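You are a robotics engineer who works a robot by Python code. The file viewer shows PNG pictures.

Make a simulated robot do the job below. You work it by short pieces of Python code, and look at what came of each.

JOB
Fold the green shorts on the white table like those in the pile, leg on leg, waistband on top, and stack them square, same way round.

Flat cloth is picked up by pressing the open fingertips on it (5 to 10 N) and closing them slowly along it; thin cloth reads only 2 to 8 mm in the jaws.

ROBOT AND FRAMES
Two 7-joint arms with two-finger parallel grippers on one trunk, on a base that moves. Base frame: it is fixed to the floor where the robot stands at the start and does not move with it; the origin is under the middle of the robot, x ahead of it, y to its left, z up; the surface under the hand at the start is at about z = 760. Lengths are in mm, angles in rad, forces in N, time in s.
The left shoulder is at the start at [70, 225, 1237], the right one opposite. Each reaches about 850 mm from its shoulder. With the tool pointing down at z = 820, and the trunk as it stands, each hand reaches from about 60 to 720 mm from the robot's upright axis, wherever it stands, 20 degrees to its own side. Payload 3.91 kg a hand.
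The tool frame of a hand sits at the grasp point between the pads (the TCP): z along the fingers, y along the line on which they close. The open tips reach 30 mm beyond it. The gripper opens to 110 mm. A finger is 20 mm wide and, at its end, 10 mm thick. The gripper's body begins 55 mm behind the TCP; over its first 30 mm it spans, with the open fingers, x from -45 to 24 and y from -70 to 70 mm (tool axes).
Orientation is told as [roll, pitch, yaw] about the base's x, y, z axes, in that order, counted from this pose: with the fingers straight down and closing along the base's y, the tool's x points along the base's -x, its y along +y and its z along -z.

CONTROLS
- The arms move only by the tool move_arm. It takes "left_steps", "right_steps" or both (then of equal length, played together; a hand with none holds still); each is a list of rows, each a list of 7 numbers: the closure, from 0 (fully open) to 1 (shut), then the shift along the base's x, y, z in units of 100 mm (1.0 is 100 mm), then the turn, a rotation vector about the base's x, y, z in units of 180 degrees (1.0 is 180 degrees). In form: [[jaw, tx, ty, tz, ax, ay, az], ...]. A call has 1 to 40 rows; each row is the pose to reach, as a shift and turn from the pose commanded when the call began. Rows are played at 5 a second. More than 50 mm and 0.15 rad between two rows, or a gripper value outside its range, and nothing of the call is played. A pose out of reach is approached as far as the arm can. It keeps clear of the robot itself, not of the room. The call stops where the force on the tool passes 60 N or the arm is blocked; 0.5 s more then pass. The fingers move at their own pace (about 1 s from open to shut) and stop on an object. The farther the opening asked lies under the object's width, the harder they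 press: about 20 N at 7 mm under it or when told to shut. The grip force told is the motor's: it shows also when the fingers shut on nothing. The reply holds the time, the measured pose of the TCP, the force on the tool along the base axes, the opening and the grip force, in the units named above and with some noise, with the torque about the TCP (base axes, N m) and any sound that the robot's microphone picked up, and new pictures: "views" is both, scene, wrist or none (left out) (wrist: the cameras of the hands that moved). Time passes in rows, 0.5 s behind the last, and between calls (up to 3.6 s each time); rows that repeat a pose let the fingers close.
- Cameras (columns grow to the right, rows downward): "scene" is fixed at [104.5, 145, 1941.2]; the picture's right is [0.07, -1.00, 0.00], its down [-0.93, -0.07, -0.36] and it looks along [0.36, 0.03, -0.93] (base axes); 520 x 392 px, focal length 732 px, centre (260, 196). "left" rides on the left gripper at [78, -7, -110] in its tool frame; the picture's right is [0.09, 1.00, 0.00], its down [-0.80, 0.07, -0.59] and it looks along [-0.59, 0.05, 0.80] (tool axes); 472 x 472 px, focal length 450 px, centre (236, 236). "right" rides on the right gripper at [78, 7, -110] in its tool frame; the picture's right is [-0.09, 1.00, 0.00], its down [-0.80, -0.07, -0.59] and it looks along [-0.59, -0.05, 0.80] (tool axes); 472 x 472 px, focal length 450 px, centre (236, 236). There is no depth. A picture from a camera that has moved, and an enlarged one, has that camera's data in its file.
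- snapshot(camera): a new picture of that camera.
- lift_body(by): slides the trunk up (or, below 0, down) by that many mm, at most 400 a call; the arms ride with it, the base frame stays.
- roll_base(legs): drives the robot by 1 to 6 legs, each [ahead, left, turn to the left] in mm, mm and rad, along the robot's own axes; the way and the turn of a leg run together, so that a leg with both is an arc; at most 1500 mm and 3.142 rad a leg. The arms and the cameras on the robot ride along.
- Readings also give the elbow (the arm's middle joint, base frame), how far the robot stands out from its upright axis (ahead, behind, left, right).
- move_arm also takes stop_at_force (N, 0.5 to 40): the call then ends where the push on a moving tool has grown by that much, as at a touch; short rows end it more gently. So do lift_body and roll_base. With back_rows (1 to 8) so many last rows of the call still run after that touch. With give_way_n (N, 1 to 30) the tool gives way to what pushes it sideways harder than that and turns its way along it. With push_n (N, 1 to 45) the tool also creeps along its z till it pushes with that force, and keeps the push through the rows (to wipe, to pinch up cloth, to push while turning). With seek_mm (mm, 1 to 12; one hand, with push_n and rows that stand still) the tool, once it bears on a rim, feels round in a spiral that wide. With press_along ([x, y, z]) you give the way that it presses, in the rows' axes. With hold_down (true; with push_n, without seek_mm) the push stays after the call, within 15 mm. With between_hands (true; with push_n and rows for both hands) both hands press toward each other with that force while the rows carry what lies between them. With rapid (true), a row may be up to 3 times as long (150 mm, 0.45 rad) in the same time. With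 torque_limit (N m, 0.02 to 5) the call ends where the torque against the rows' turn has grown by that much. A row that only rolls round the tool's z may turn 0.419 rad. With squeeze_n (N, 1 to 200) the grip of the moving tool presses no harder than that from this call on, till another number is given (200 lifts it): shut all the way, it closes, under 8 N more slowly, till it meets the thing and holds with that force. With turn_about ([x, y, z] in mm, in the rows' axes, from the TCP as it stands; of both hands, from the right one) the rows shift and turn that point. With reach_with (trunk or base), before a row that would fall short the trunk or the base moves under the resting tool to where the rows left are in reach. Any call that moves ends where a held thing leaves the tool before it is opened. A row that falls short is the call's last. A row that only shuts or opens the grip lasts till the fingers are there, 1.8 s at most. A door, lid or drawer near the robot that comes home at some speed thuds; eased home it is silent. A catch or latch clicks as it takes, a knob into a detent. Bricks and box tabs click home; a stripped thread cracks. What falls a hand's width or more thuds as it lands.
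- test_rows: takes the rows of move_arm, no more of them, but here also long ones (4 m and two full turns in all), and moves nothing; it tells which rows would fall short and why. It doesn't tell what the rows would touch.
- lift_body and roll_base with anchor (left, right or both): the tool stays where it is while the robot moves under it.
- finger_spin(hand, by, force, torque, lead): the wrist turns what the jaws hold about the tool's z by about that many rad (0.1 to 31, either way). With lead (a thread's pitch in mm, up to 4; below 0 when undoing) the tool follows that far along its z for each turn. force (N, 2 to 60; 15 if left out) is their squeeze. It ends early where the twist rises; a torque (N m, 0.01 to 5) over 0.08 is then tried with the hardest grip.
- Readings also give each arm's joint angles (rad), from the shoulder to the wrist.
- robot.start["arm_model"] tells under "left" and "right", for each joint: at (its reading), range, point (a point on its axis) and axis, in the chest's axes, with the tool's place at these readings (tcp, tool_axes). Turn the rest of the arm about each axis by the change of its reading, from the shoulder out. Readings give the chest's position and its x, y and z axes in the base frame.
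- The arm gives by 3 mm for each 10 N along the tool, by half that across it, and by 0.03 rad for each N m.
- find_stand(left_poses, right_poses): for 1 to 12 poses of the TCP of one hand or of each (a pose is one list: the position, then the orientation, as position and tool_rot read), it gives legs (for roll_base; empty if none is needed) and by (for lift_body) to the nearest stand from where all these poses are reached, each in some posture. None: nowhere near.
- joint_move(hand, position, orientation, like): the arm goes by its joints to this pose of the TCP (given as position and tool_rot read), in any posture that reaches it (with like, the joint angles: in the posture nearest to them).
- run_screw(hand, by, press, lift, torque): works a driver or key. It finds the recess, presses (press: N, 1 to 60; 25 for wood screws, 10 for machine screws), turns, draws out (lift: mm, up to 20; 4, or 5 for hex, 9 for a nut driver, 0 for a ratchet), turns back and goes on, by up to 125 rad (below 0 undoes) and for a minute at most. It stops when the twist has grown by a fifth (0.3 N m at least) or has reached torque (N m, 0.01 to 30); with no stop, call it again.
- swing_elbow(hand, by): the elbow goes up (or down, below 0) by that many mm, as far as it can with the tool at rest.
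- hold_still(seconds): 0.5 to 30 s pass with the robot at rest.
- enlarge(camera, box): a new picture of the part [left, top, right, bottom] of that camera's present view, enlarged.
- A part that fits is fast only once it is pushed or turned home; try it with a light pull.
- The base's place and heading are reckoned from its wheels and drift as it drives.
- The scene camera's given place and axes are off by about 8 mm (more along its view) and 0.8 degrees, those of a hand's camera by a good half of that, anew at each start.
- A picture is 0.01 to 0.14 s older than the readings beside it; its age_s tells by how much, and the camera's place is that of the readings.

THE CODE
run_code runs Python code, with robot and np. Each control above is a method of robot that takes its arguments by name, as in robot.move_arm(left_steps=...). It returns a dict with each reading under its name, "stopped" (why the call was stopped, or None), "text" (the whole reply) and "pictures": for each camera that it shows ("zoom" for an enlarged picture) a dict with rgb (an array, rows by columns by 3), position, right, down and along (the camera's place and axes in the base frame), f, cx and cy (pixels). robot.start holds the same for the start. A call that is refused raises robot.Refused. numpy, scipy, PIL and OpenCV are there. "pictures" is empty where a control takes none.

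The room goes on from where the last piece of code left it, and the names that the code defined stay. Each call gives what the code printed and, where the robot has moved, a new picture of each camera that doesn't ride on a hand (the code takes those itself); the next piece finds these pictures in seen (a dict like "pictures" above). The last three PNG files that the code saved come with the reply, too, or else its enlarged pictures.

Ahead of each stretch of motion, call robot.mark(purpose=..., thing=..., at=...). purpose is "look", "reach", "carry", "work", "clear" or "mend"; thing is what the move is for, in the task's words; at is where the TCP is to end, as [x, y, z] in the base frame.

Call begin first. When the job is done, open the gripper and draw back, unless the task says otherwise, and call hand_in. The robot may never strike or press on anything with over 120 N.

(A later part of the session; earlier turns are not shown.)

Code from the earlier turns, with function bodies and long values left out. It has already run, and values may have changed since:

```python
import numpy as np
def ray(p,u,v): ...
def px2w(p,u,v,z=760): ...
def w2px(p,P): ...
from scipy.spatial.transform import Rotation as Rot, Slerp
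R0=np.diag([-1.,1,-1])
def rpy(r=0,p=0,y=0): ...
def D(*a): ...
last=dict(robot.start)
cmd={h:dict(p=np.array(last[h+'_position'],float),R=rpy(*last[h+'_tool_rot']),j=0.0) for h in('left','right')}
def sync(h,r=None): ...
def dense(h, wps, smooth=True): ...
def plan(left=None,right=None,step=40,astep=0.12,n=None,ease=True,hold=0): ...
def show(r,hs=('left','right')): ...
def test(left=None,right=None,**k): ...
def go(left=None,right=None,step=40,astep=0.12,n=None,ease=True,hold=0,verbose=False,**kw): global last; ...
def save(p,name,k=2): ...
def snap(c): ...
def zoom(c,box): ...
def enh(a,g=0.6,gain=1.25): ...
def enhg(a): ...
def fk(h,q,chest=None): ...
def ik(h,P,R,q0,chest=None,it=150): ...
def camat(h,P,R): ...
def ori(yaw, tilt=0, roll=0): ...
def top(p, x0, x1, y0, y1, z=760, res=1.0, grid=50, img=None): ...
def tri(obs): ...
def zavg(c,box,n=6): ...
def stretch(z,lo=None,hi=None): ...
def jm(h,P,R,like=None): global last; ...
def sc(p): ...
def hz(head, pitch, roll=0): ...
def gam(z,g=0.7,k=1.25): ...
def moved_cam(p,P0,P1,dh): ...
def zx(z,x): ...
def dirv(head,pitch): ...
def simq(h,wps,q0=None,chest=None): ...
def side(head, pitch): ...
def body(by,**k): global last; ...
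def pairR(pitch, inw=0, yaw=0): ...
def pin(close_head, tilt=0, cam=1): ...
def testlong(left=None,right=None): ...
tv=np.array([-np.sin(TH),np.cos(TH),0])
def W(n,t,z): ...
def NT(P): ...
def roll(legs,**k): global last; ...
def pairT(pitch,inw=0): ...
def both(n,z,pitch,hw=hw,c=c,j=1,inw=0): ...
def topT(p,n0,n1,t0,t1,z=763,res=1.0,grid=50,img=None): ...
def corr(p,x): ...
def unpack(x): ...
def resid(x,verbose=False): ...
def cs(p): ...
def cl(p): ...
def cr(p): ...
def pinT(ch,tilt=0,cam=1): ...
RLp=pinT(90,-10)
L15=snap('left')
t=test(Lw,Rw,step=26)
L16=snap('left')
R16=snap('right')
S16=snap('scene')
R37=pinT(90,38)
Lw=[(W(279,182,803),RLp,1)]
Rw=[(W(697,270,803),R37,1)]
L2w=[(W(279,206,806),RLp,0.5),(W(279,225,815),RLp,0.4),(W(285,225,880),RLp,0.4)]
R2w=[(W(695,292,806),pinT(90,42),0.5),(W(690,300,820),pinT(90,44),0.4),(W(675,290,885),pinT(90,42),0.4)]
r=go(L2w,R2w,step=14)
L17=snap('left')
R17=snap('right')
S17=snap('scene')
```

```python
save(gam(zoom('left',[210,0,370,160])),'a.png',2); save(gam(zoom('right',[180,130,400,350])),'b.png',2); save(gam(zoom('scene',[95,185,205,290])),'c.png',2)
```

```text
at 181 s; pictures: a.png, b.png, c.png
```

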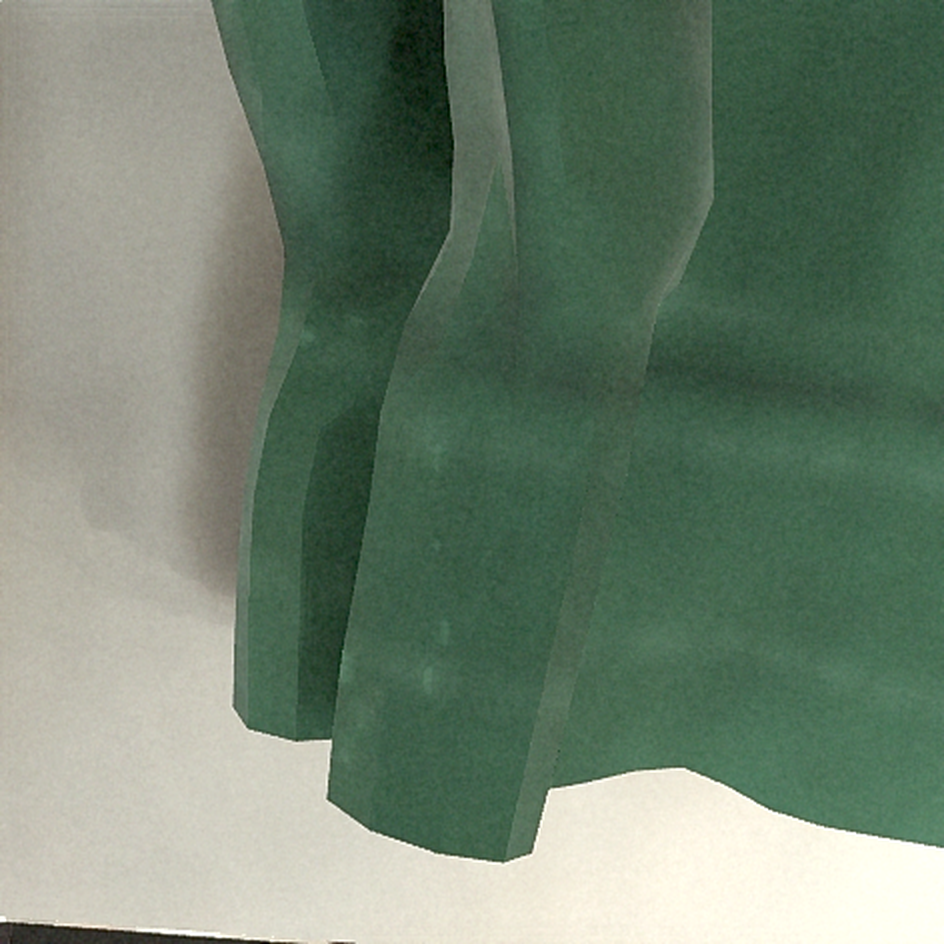

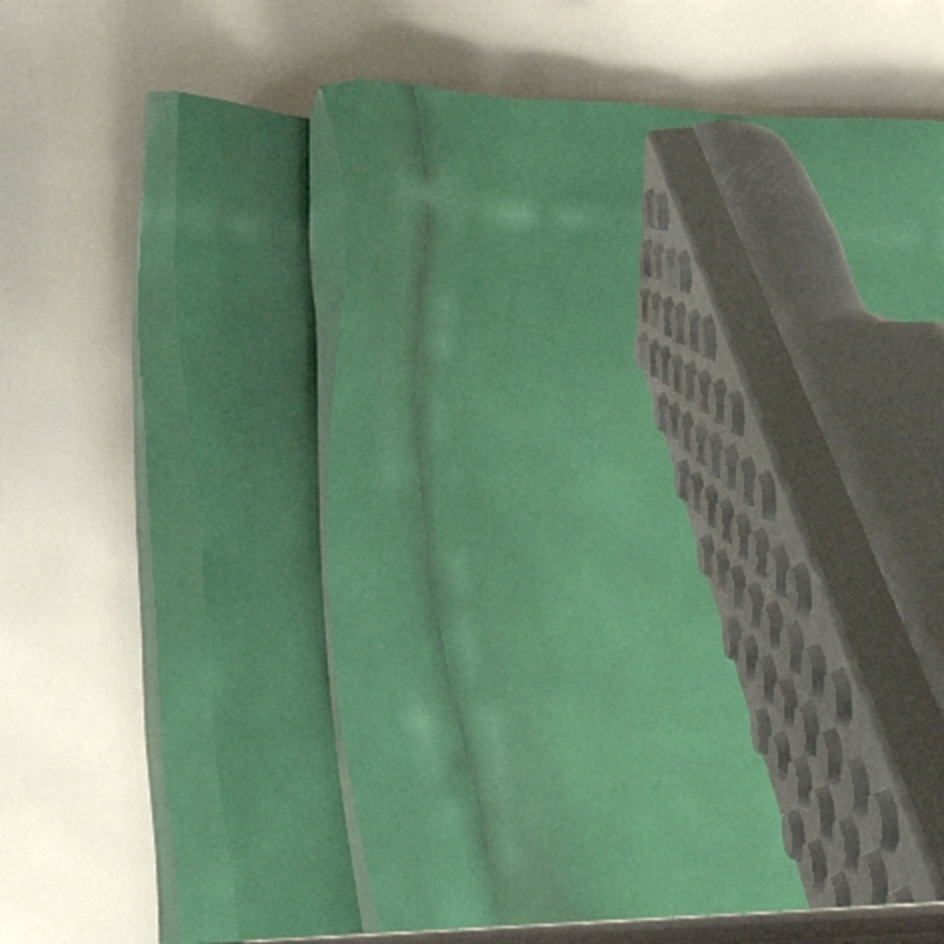

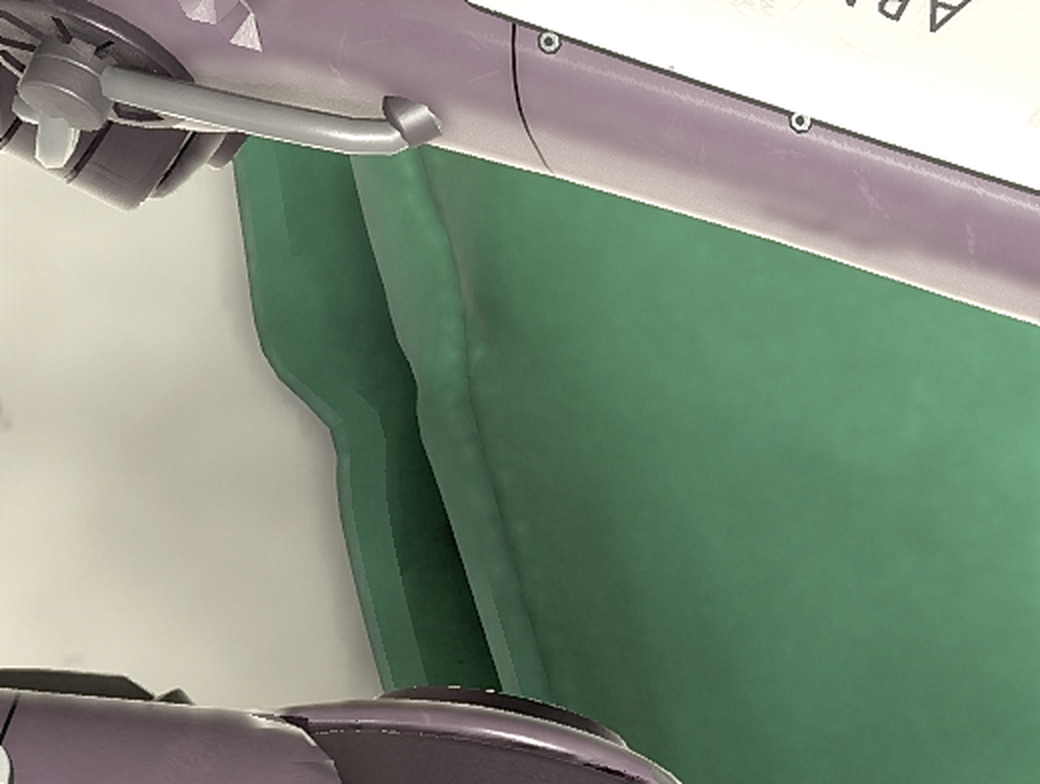

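```python
RRf=pinT(177,0,-1)   # closing along n, camera on the right (outer) side
print((RRf.as_matrix()@R0).T, tv)
Rw=[(W(600,170,930),pinT(50,20),0.3),(W(522,45,930),pinT(-3,0,1),0.15)]
print((pinT(-3,0,1).as_matrix()@R0).T)
test(right=Rw); simq('right',Rw)
# column position relative to the robot
q=dict(cl(L15)); print('bracket',NT(tri([(cl(L15),176/1.5,418/1.5),(cl(L17),312/1.5,453/1.5)])[0]),tri([(cl(L15),176/1.5,418/1.5),(cl(L17),312/1.5,453/1.5)])[1])
```

```text
[[ 0.19 -0.98  0.  ]
 [-0.98 -0.19  0.  ]
 [ 0.    0.   -1.  ]] [-0.24  0.97  0.  ]
[[ 0.19 -0.98  0.  ]
 [-0.98 -0.19  0.  ]
 [ 0.    0.   -1.  ]]
every row is in reach
    right [541. 311. 930.] [ 1.78  0.01 -1.98  1.2  -1.37  0.01  0.32] 0.0 0.0 [ 380.   86. 1254.]
    right [495. 171. 930.] [ 1.88  0.57 -2.02  1.68 -1.26  0.23  1.15] 0.0 0.0 [ 379.  -81. 1272.]
bracket [-30.7  225.06 678.9 ] [2. 2.]
at 181 s; pictures: scene
```

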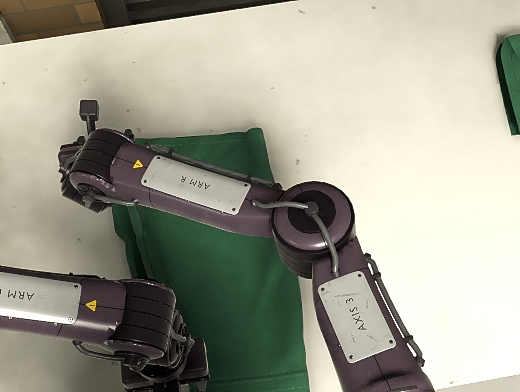

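```python
robot.mark(purpose='reach',thing='middle of the half-folded green shorts',at=W(522,45,930).round().tolist())
r=go(right=Rw,step=40)
S18=zoom('scene',[90,110,330,392]); save(topT(cs(S18),220,780,-50,350,z=768,res=0.55,img=gam(S18)),'a.png',1)
R18=snap('right'); save(gam(R18),'b.png',2); save(stretch(zoom('scene',[100,120,250,330])),'c.png',2.4)
```

```text
t 186.0 stopped None
  right [496.0, 170.3, 929.6] [  0.    0.1 100.9] F [-0.8, 0.5, 0.9] w 94.6 g 0.0 q [1.895, 0.571, -2.032, 1.695, -1.26, 0.23, 1.161] elb [376.0, -82.0, 1275.0]
at 186 s; pictures: scene, a.png, b.png, c.png
```

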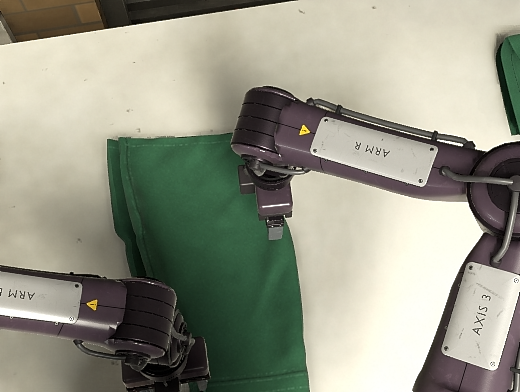

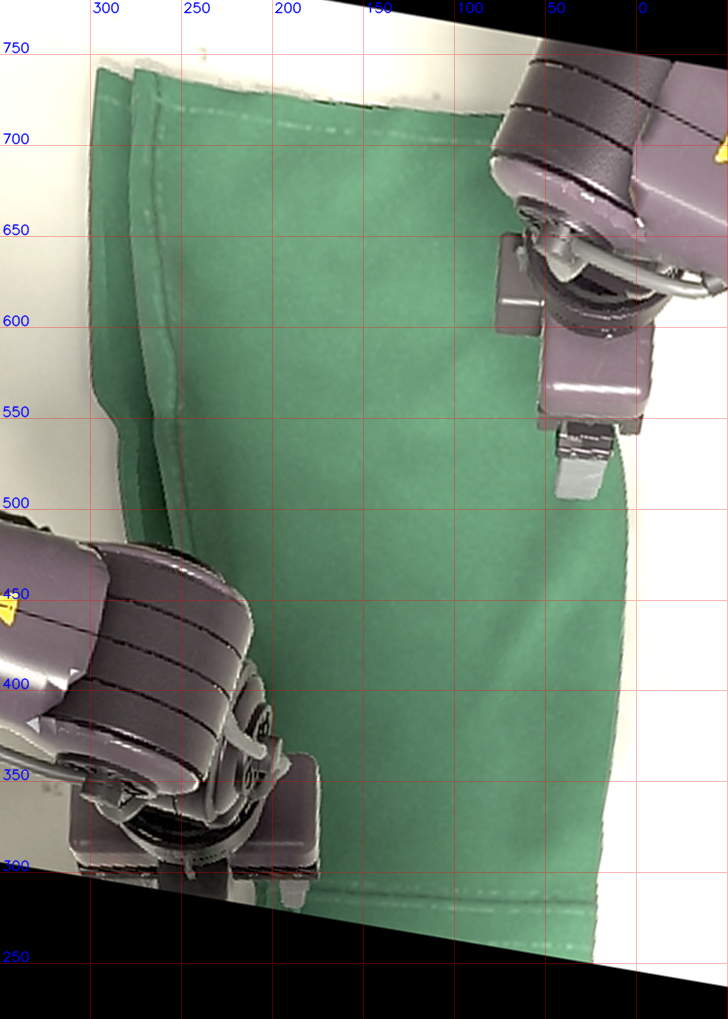

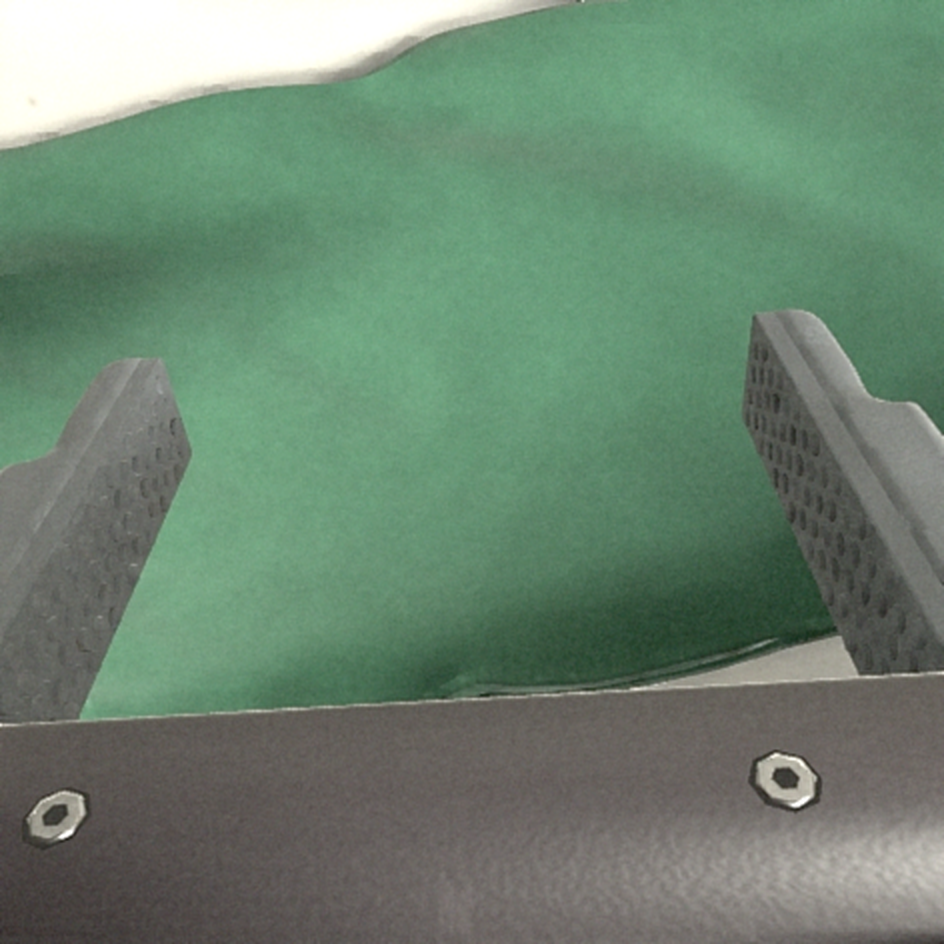

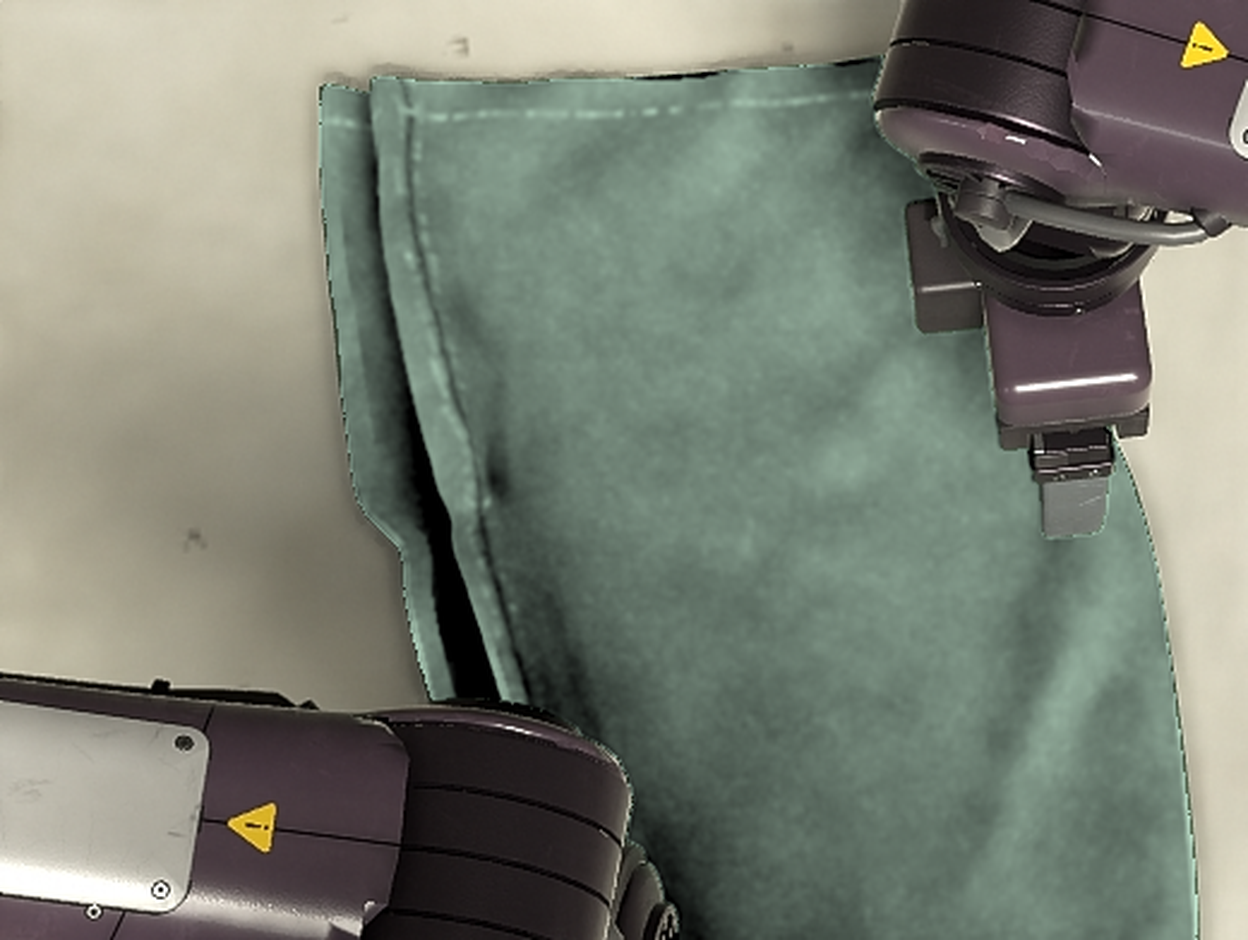

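```python
RLf0=pinT(-3,0,-1); print((RLf0.as_matrix()@R0).T)
Lw=[(W(350,260,925),RLf0,0.15)]
t=test(left=Lw); simq('left',Lw)
if 'every row' in t['text']:
    robot.mark(purpose='reach',thing='side edge of the half-folded green shorts',at=W(350,260,925).round().tolist())
    r=go(left=Lw,step=40)
    L19=snap('left'); save(gam(L19),'b.png',2); save(topT(cl(L19),200,520,80,340,z=768,res=0.4,grid=20,img=gam(L19)),'a.png',1)
```

```text
[[-0.19  0.98  0.  ]
 [ 0.98  0.19  0.  ]
 [ 0.    0.   -1.  ]]
every row is in reach
    left [276. 337. 925.] [ 1.94  0.41 -1.96  2.22 -1.18  0.13  1.71] 0.0 0.0 [ 218.  598. 1294.]
t 189.3 stopped None
  left [275.8, 336.4, 924.8] [  0.1   0.2 -79.1] F [1.8, -0.2, -0.3] w 93.7 g 0.0 q [1.902, 0.412, -1.918, 2.22, -1.227, 0.112, 1.716] elb [219.0, 600.0, 1285.0]
at 189 s; pictures: scene, b.png, a.png
```

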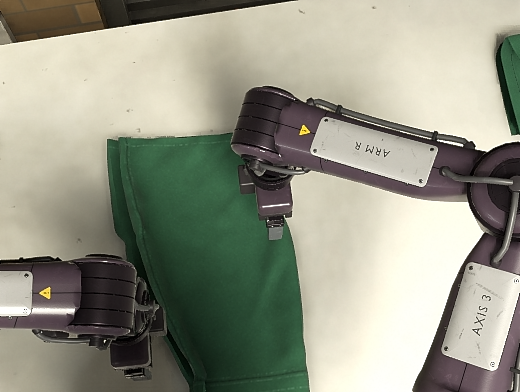

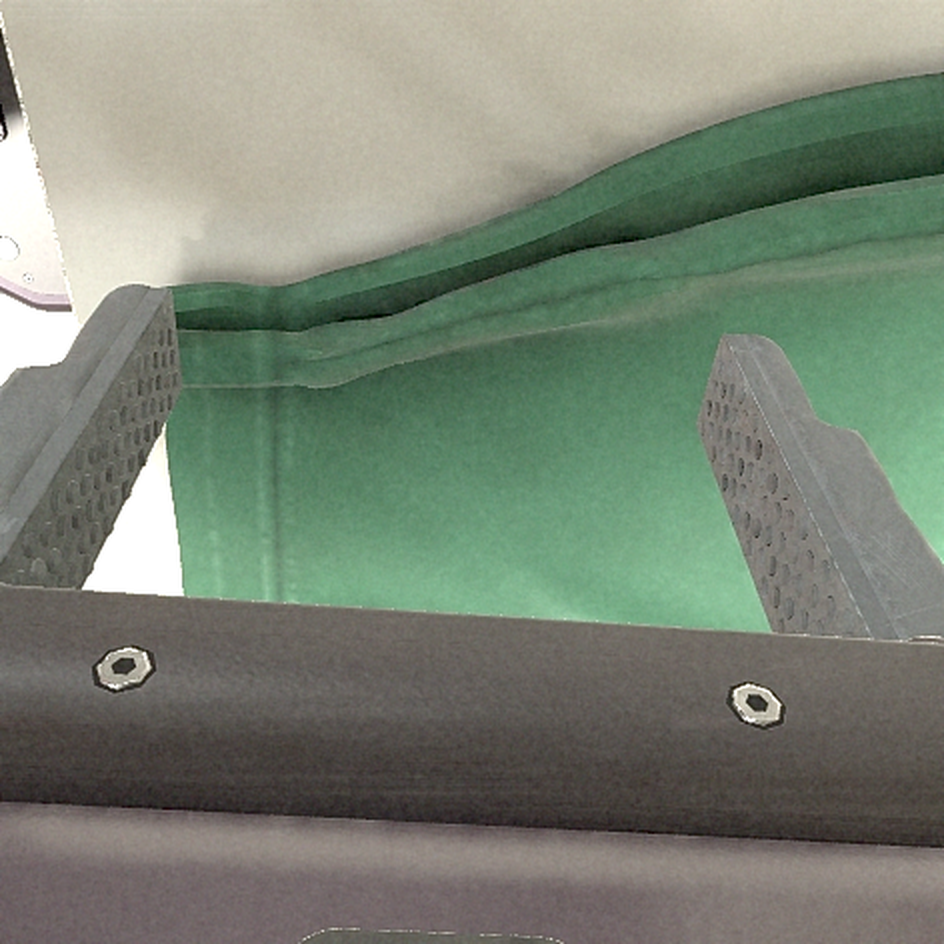

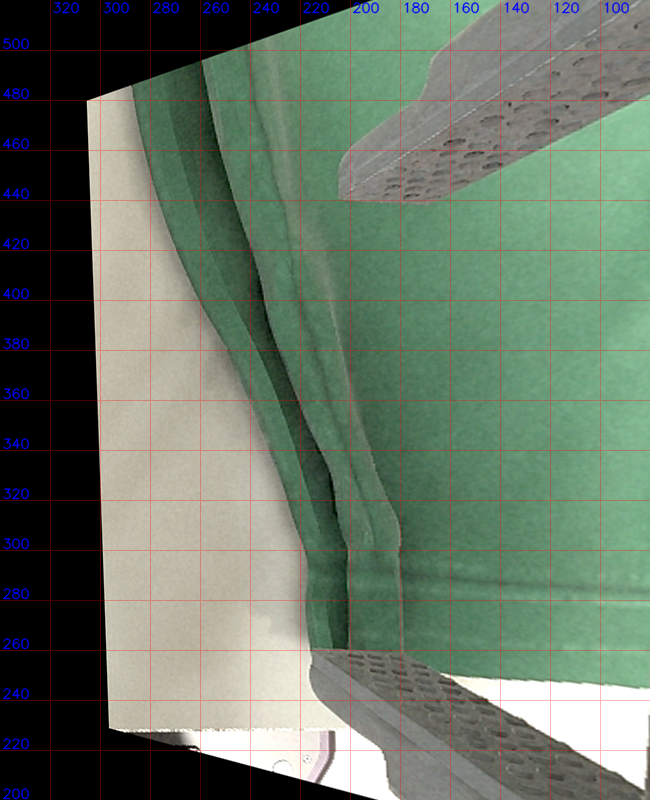

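```python
RRf=pinT(-3,0,1); RLf=pinT(-3,18,-1); print((RLf.as_matrix()@R0).T)
jo=1-92/110
Lw=[(W(500,250,860),RLf,jo),(W(528,233,812),RLf,jo)]
Rw=[(W(520,50,870),RRf,jo),(W(518,50,812),RRf,jo)]
t=test(Lw,Rw)
rb=NT([*last['robot x, y, heading'][:2],0]); print(rb)
for rn,rt in((200,-360),(170,-360),(150,-380)):
    dn,dt=rb[0]-rn,rb[1]-rt
    testlong([(W(n+dn,-508+dt,z),pinT(0,18,-1)) for n,z in((480,1090),(620,960),(775,845),(810,850))],[(W(n+dn,-690+dt,z),pinT(0,0,1)) for n,z in((480,1090),(620,960),(775,845),(810,850))])
```

```text
[[-0.18  0.93 -0.31]
 [ 0.98  0.19  0.  ]
 [ 0.06 -0.3  -0.95]]
every row is in reach
[ 20.45 198.81   0.  ]
left hand would fall short: row 4 (row 4: the arm would meet the robot's body; short by 27.0 mm and 0.0 rad; no clear posture reaches the last pose from here; it does with the base 0.0 mm ahead and -100.0 to the left; it does with the tool turned by [-0.14, -0.209, 0.052] rad about the base axes; with reach_with the robot looks for a place from which the rows are in reach)
right hand would fall short: row 1, 2 (row 1: joint 3, 5 at its end (1 is at the shoulder); short by 77.0 mm and 0.0 rad; another posture of the arm reaches the last pose; with reach_with the robot looks for a place from which the rows are in reach)
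left hand would fall short: row 3, 4 (row 3: the arm would meet the robot's body; short by 24.0 mm and 0.0 rad; no clear posture reaches the last pose from here; it does with the base 71.0 mm ahead and -71.0 to the left; it does with the tool turned by [-0.279, -0.436, 0.105] rad about the base axes; with reach_with the robot looks for a place from which the rows are in reach)
right hand would fall short: row 1, 2 (row 1: joint 3, 5 at its end (1 is at the shoulder); short by 60.0 mm and 0.0 rad; another posture of the arm reaches the last pose; with reach_with the robot looks for a place from which the rows are in reach)
left hand would fall short: row 3, 4 (row 3: the arm would meet the robot's body; short by 23.0 mm and 0.0 rad; no clear posture reaches the last pose from here; it does with the base 100.0 mm ahead and 0.0 to the left; it does with the tool turned by [0.122, -0.489, 0.157] rad about the base axes; with reach_with the robot looks for a place from which the rows are in reach)
right hand would fall short: row 1 (row 1: joint 3, 5 at its end (1 is at the shoulder); short by 30.0 mm and 0.0 rad; another posture of the arm reaches the last pose; with reach_with the robot looks for a place from which the rows are in reach)
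at 189 s; pictures: scene
```

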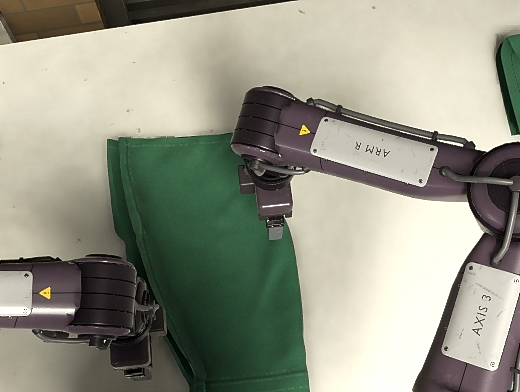

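```python
robot.mark(purpose='reach',thing='middle of the half-folded green shorts',at=W(528,233,800).round().tolist())
r=go(Lw,Rw,step=36)
r=go([(None,None,jo)],[(None,None,jo)],n=8,ease=False,push_n=8,press_along=[0,0,-1])
print(NT(r['left_position']),NT(r['right_position']))
L20=snap('left'); R20=snap('right'); save(np.hstack([gam(L20),gam(R20)]),'b.png',1.5)
```

```text
t 191.6 stopped None
  left [454.8, 354.0, 811.2] [  0.1 -17.8 -78.7] F [1.1, 2.3, 0.8] w 93.7 g 0.1 q [1.578, 0.386, -2.039, 1.482, -0.833, 0.192, 1.082] elb [235.0, 598.0, 1193.0]
  right [490.5, 173.8, 812.3] [  0.1   0.2 100.9] F [-0.8, 0.7, 0.0] w 91.7 g 0.1 q [1.669, 0.501, -2.126, 1.583, -1.065, 0.075, 1.14] elb [391.0, -60.0, 1216.0]
resync left err 15.2
resync right err 17.5
t 193.7 stopped None
  left [455.1, 353.5, 796.8] [  0.1 -17.7 -78.7] F [2.4, 3.1, 2.5] w 91.8 g 0.0 q [1.546, 0.37, -2.046, 1.447, -0.815, 0.185, 1.065] elb [238.0, 594.0, 1184.0]
  right [490.7, 174.3, 794.5] [  0.1   0.2 100.9] F [-1.9, -1.4, 8.2] w 91.7 g 0.1 q [1.628, 0.483, -2.133, 1.545, -1.038, 0.059, 1.124] elb [392.0, -55.0, 1205.0]
[527.51 231.98 796.8 ] [518.38  49.51 794.5 ]
at 194 s; pictures: scene, b.png
```

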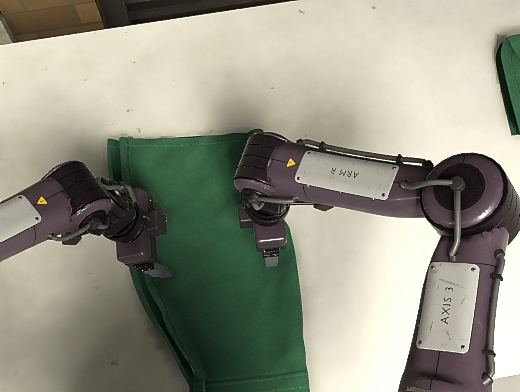

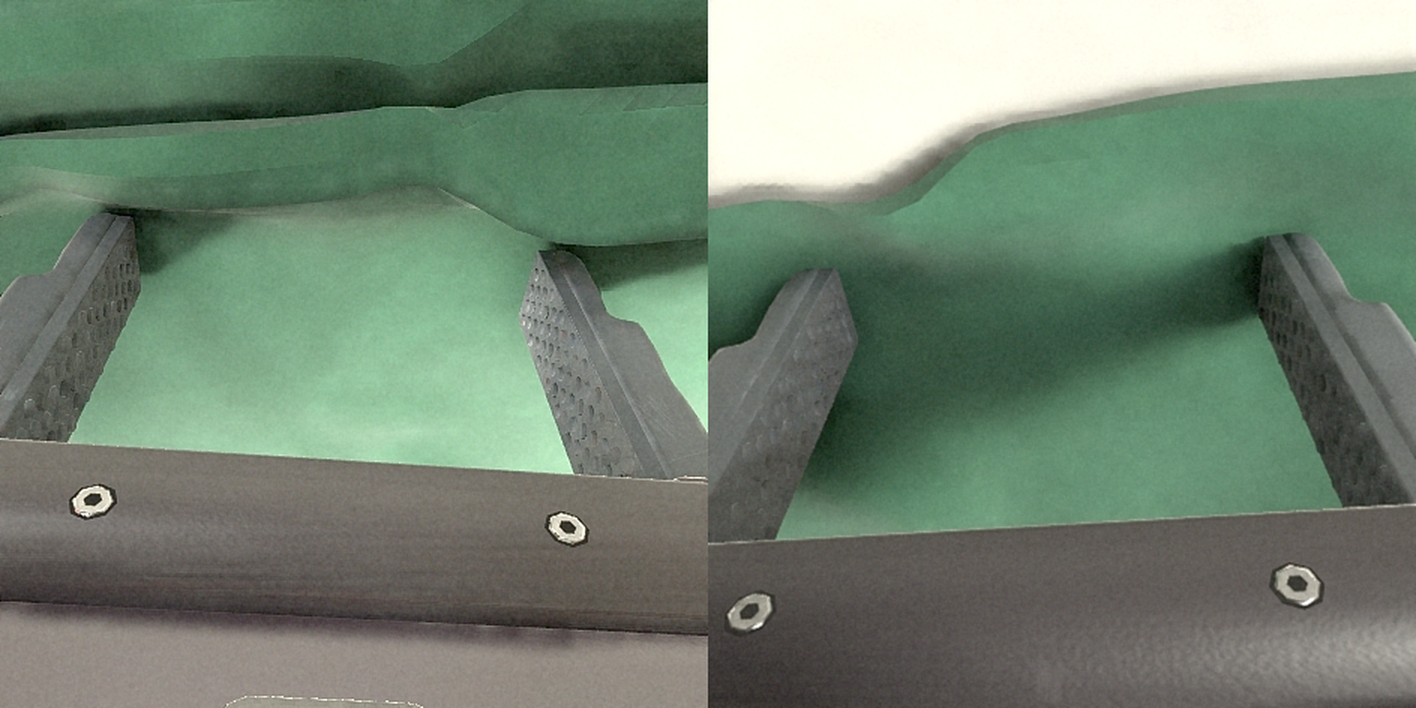

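```python
rows=[[jo,0,0,0,0,0,0]]*3+[[float(jo+(1-jo)*(i+1)/11),0,0,0,0,0,0] for i in range(11)]+[[1.0,0,0,0,0,0,0]]*3
r=robot.move_arm(left_steps=rows,right_steps=rows,push_n=8,press_along=[0,0,-1]); last=r; sync('left'); sync('right'); cmd['left']['j']=cmd['right']['j']=1.0; show(r)
print(NT(r['left_position']),NT(r['right_position']))
L21=snap('left'); R21=snap('right'); save(np.hstack([gam(L21),gam(R21)]),'b.png',1.5)
S21=zoom('scene',[90,110,330,392]); save(topT(cs(S21),220,780,-50,350,z=768,res=0.55,img=gam(S21)),'a.png',1)
```

```text
t 203.3 stopped None
  left [456.2, 353.5, 795.1] [  0.2 -18.1 -78.9] F [4.1, 4.3, 6.8] w 11.8 g 19.8 q [1.538, 0.372, -2.042, 1.44, -0.81, 0.185, 1.056] elb [237.0, 594.0, 1182.0]
  right [491.0, 175.5, 794.9] [ -0.3   0.2 101.2] F [-0.7, 0.3, 10.0] w 10.5 g 17.6 q [1.627, 0.483, -2.129, 1.545, -1.038, 0.054, 1.121] elb [392.0, -55.0, 1205.0]
[528.57 231.71 795.1 ] [518.96  50.6  794.9 ]
at 203 s; pictures: scene, b.png, a.png
```

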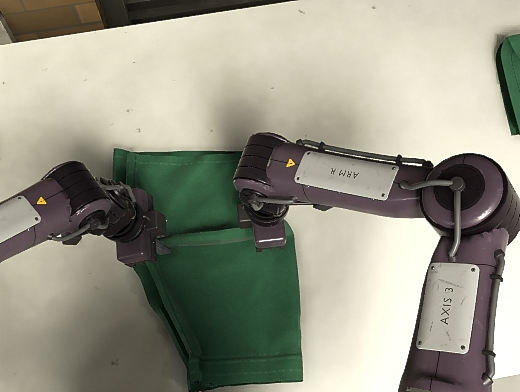

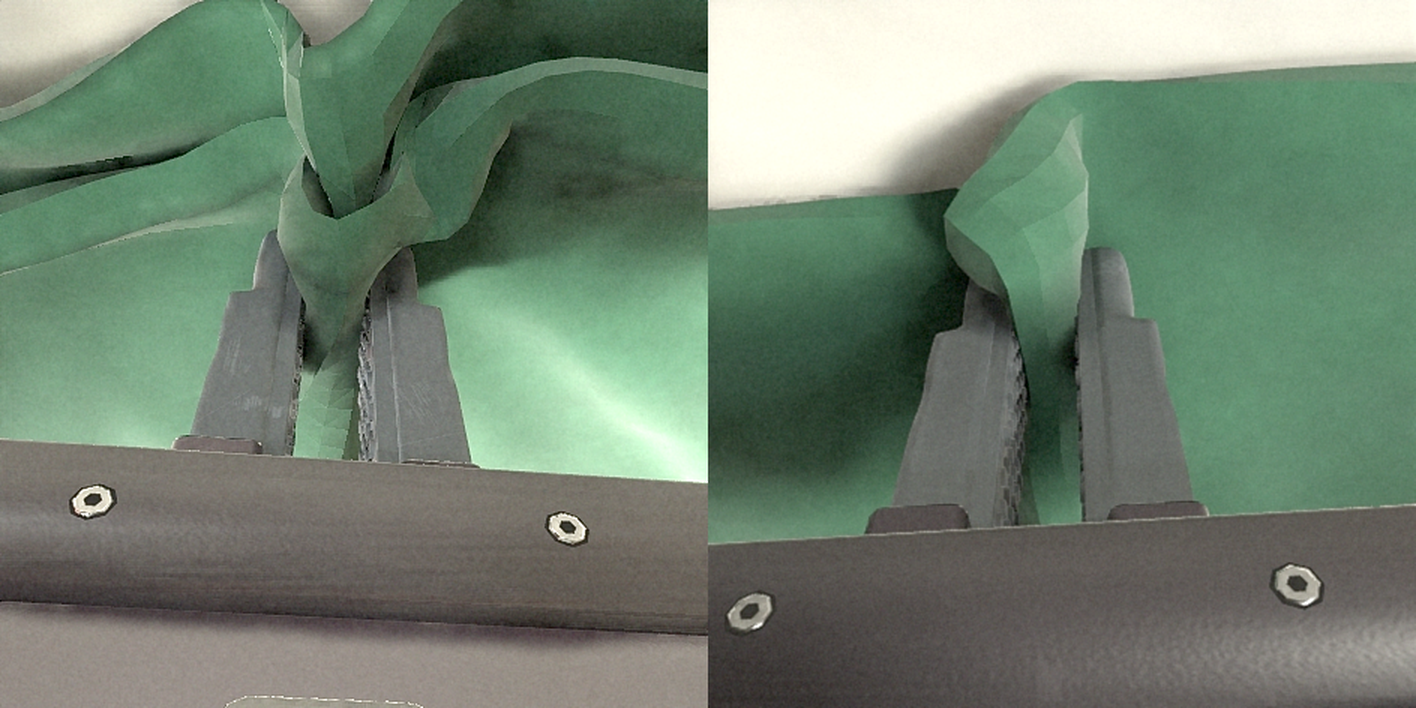

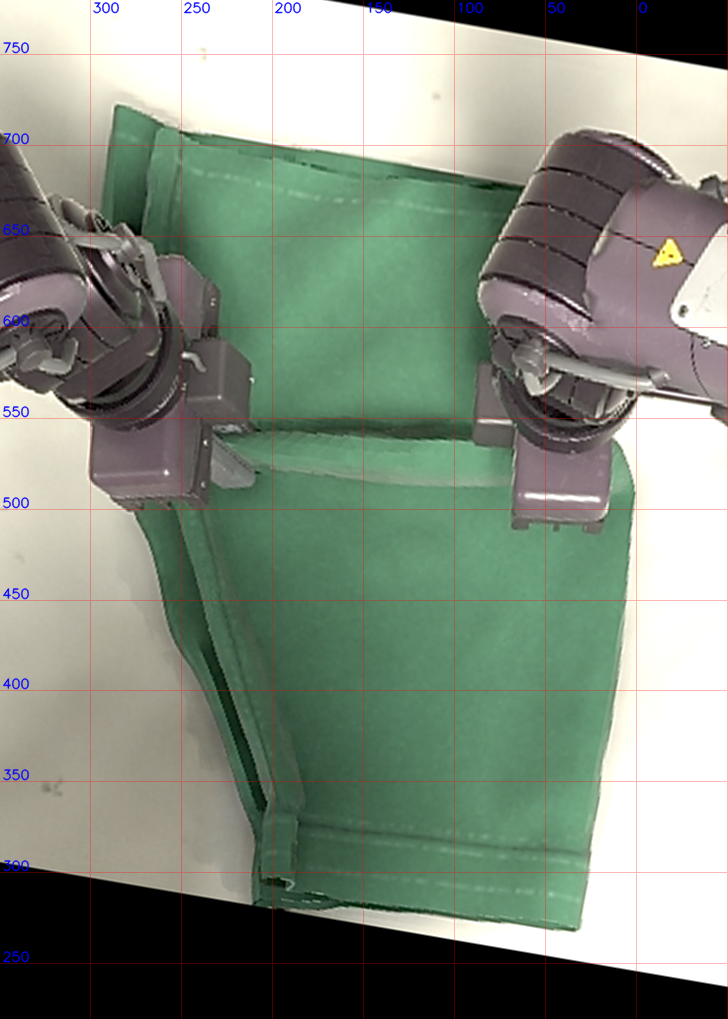

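```python
robot.mark(purpose='work',thing='green shorts (fold across by lifting the middle)',at=W(528,232,900).round().tolist())
r=go([(W(528,233,900),RLf,1)],[(W(519,50,900),RRf,1)],step=22)
L22=snap('left'); R22=snap('right'); save(np.hstack([gam(L22),gam(R22)]),'b.png',1.5)
S22=zoom('scene',[90,110,330,392]); save(gam(S22),'a.png',2.4)
```

```text
t 205.2 stopped None
  left [454.0, 354.4, 895.9] [  0.  -18.  -78.9] F [3.5, -1.3, -0.8] w 11.2 g 18.4 q [1.726, 0.452, -1.953, 1.602, -0.963, 0.265, 1.143] elb [222.0, 613.0, 1236.0]
  right [491.0, 174.2, 896.7] [  0.5   0.  101.2] F [-0.7, 1.1, -0.1] w 9.8 g 16.1 q [1.824, 0.557, -2.042, 1.681, -1.215, 0.18, 1.161] elb [382.0, -77.0, 1258.0]
at 205 s; pictures: scene, b.png, a.png
```

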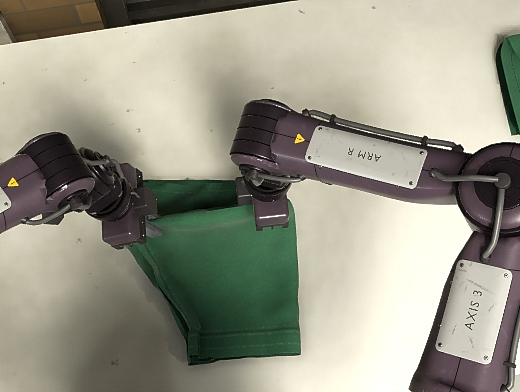

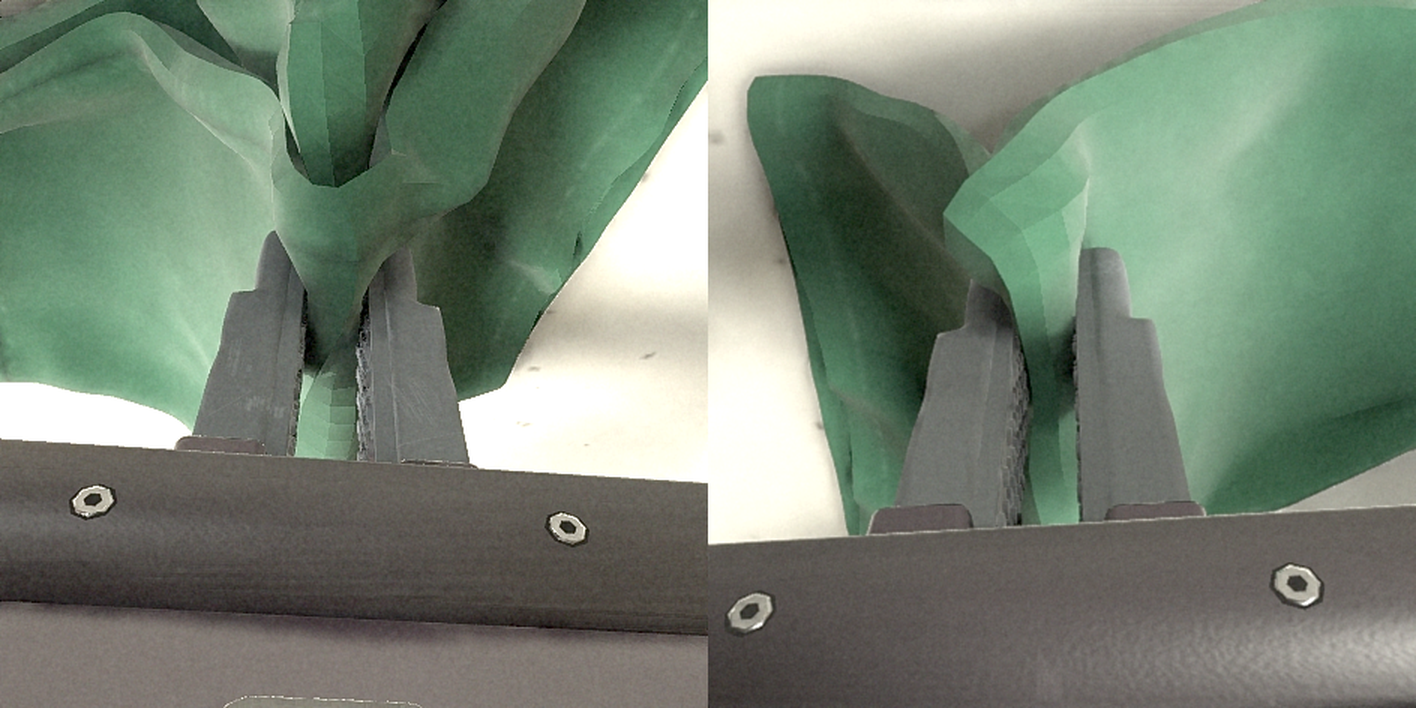

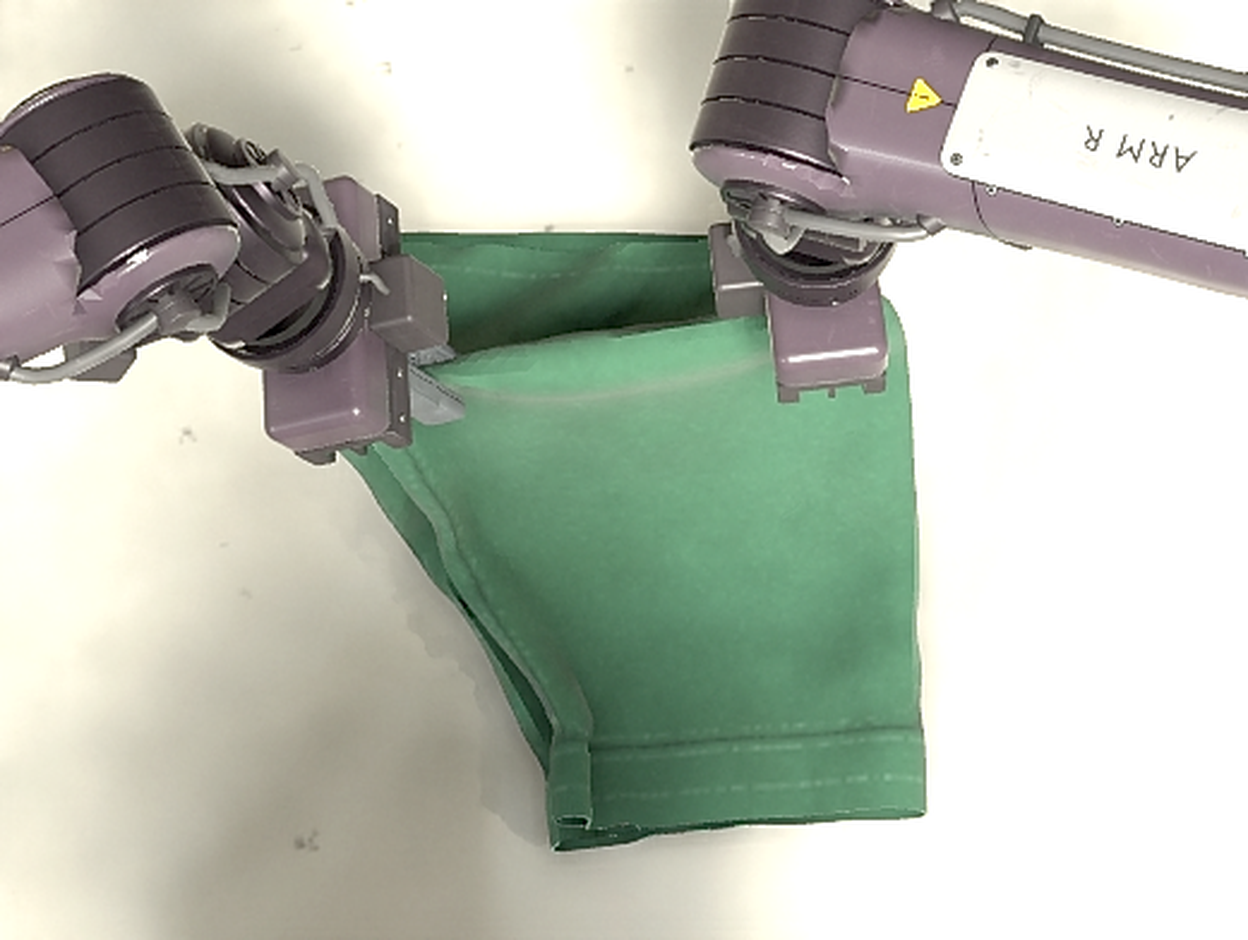

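```python
def fwd(R,a): return Rot.from_rotvec(-tv*D(a))*R   # swing the fingers forward by a degrees
RL0=pinT(0,18,-1); RR0=pinT(0,0,1)
print((fwd(RR0,20).as_matrix()@R0)[:,2])
for rn,rt in((200,-400),(180,-400),(215,-410)):
  for tl in(15,30):
    dn,dt=rb[0]-rn,rb[1]-rt
    path=((530,1090,tl),(535,1060,tl),(600,995,tl*0.8),(700,895,tl*0.3),(768,845,0),(800,850,0))
    print(rn,rt,tl)
    testlong([(W(n+dn,-508+dt,z),fwd(RL0,a)) for n,z,a in path],[(W(n+dn,-691+dt,z),fwd(RR0,a)) for n,z,a in path])
```

```text
[ 0.33  0.08 -0.94]
200 -400 15
right hand would fall short: row 1, 2 (row 1: joint 1, 4, 5 at its end (1 is at the shoulder); short by 31.0 mm and 0.035 rad; another posture of the arm reaches the last pose; with reach_with the robot looks for a place from which the rows are in reach)
200 -400 30
right hand would fall short: row 1, 2, 3 (row 1: joint 4, 5 at its end (1 is at the shoulder); short by 78.0 mm and 0.14 rad; another posture of the arm reaches the last pose; with reach_with the robot looks for a place from which the rows are in reach)
180 -400 15
right hand would fall short: row 1, 2 (row 1: joint 1, 5 at its end (1 is at the shoulder); short by 18.0 mm and 0.017 rad; another posture of the arm reaches the last pose; with reach_with the robot looks for a place from which the rows are in reach)
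180 -400 30
right hand would fall short: row 1, 2 (row 1: joint 4, 5 at its end (1 is at the shoulder); short by 56.0 mm and 0.105 rad; another posture of the arm reaches the last pose; with reach_with the robot looks for a place from which the rows are in reach)
215 -410 15
right hand would fall short: row 1, 2 (row 1: joint 4, 5 at its end (1 is at the shoulder); short by 41.0 mm and 0.035 rad; another posture of the arm reaches the last pose; with reach_with the robot looks for a place from which the rows are in reach)
215 -410 30
left hand would fall short: row 1, 2 (row 1: the arm would meet the robot's body; short by 14.0 mm and 0.017 rad; another posture of the arm reaches the last pose; with reach_with the robot looks for a place from which the rows are in reach)
right hand would fall short: row 1, 2, 3 (row 1: joint 4, 5 at its end (1 is at the shoulder); short by 94.0 mm and 0.175 rad; another posture of the arm reaches the last pose; with reach_with the robot looks for a place from which the rows are in reach)
at 205 s; pictures: scene
```

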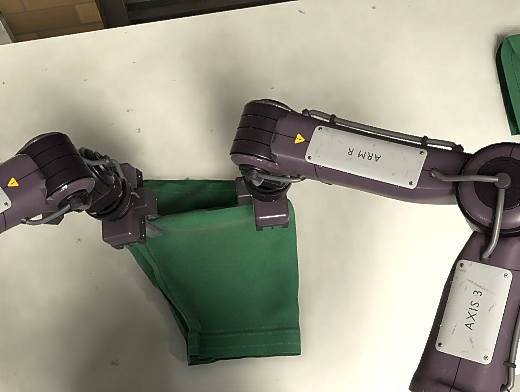

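```python
cz=last['chest position'][2]
for trunk in(1250,1290):
 for rn,rt in((195,-410),(180,-420)):
  for tl in(0,8):
    dn,dt=rb[0]-rn,rb[1]-rt; dz=cz-trunk
    path=((530,1085,tl),(535,1060,tl),(600,995,tl*0.8),(700,895,tl*0.3),(768,845,0),(800,850,0))
    print(trunk,rn,rt,tl)
    testlong([(W(n+dn,-508+dt,z+dz),fwd(RL0,a)) for n,z,a in path],[(W(n+dn,-691+dt,z+dz),fwd(RR0,a)) for n,z,a in path])
```

```text
1250 195 -410 0
every row is in reach
1250 195 -410 8
every row is in reach
1250 180 -420 0
every row is in reach
1250 180 -420 8
every row is in reach
1290 195 -410 0
left hand would fall short: row 6 (row 6: the arm would meet the robot's body; short by 15.0 mm and 0.0 rad; the last pose is in reach with the trunk moved by -150.0 mm; with reach_with the robot looks for a place from which the rows are in reach)
1290 195 -410 8
left hand would fall short: row 6 (row 6: the arm would meet the robot's body; short by 15.0 mm and 0.0 rad; the last pose is in reach with the trunk moved by -150.0 mm; with reach_with the robot looks for a place from which the rows are in reach)
1290 180 -420 0
left hand would fall short: row 6 (row 6: the arm would meet the robot's body; short by 19.0 mm and 0.0 rad; the last pose is in reach with the trunk moved by -50.0 mm; with reach_with the robot looks for a place from which the rows are in reach)
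1290 180 -420 8
left hand would fall short: row 6 (row 6: the arm would meet the robot's body; short by 19.0 mm and 0.0 rad; the last pose is in reach with the trunk moved by -50.0 mm; with reach_with the robot looks for a place from which the rows are in reach)
at 205 s; pictures: scene
```

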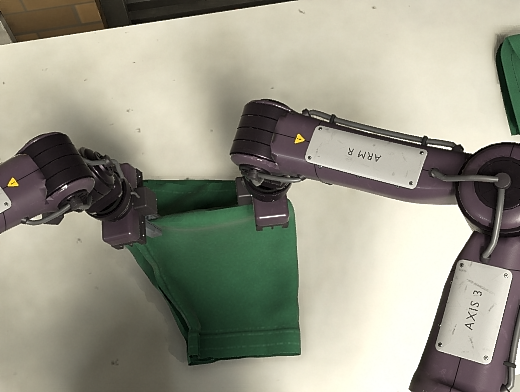

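```python
robot.mark(purpose='carry',thing='folded green shorts',at=W(365,101,1090).round().tolist())
r=body(50)
Lw=[(W(515,230,1040),RLf,1),(W(470,190,1082),fwd(RL0,2),1),(W(365,101,1090),fwd(RL0,5),1)]
Rw=[(W(507,47,1040),RRf,1),(W(467,7,1082),fwd(RR0,2),1),(W(365,-82,1090),fwd(RR0,5),1)]
t=test(Lw,Rw,step=26)
if 'every row' in t['text']:
    r=go(Lw,Rw,step=26)
L23=snap('left'); R23=snap('right'); save(np.hstack([gam(L23),gam(R23)]),'b.png',1.5)
S23=zoom('scene',[180,150,500,392]); save(gam(S23),'a.png',2.2)
```

```text
t 206.6 stopped None
  left [454.5, 354.2, 945.0] [  0.  -18.  -78.9] F [3.7, -1.1, -1.7] w 11.2 g 19.3 q [1.728, 0.449, -1.96, 1.602, -0.956, 0.265, 1.147] elb [223.0, 612.0, 1287.0]
  right [491.0, 173.9, 945.6] [  0.5  -0.1 101.2] F [-1.1, 1.1, -0.3] w 9.8 g 16.3 q [1.822, 0.559, -2.044, 1.682, -1.211, 0.176, 1.161] elb [382.0, -77.0, 1308.0]
chest [-21.6, 199.4, 1250.8] [-745.0, 195.0]
every row is in reach
t 210.8 stopped None
  left [328.9, 187.0, 1091.4] [  4.9 -17.6 -77.5] F [3.2, -0.5, -1.8] w 8.5 g 19.2 q [1.962, 0.213, -1.593, 2.018, -1.169, 0.202, 1.883] elb [239.0, 545.0, 1363.0]
  right [373.6, 8.3, 1090.7] [ -5.1  -0.2 104. ] F [0.0, 2.5, -1.9] w 8.5 g 14.1 q [2.791, 1.216, -2.452, 2.417, -1.466, 0.372, 1.068] elb [218.0, -257.0, 1354.0]
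at 212 s; pictures: scene, b.png, a.png
```

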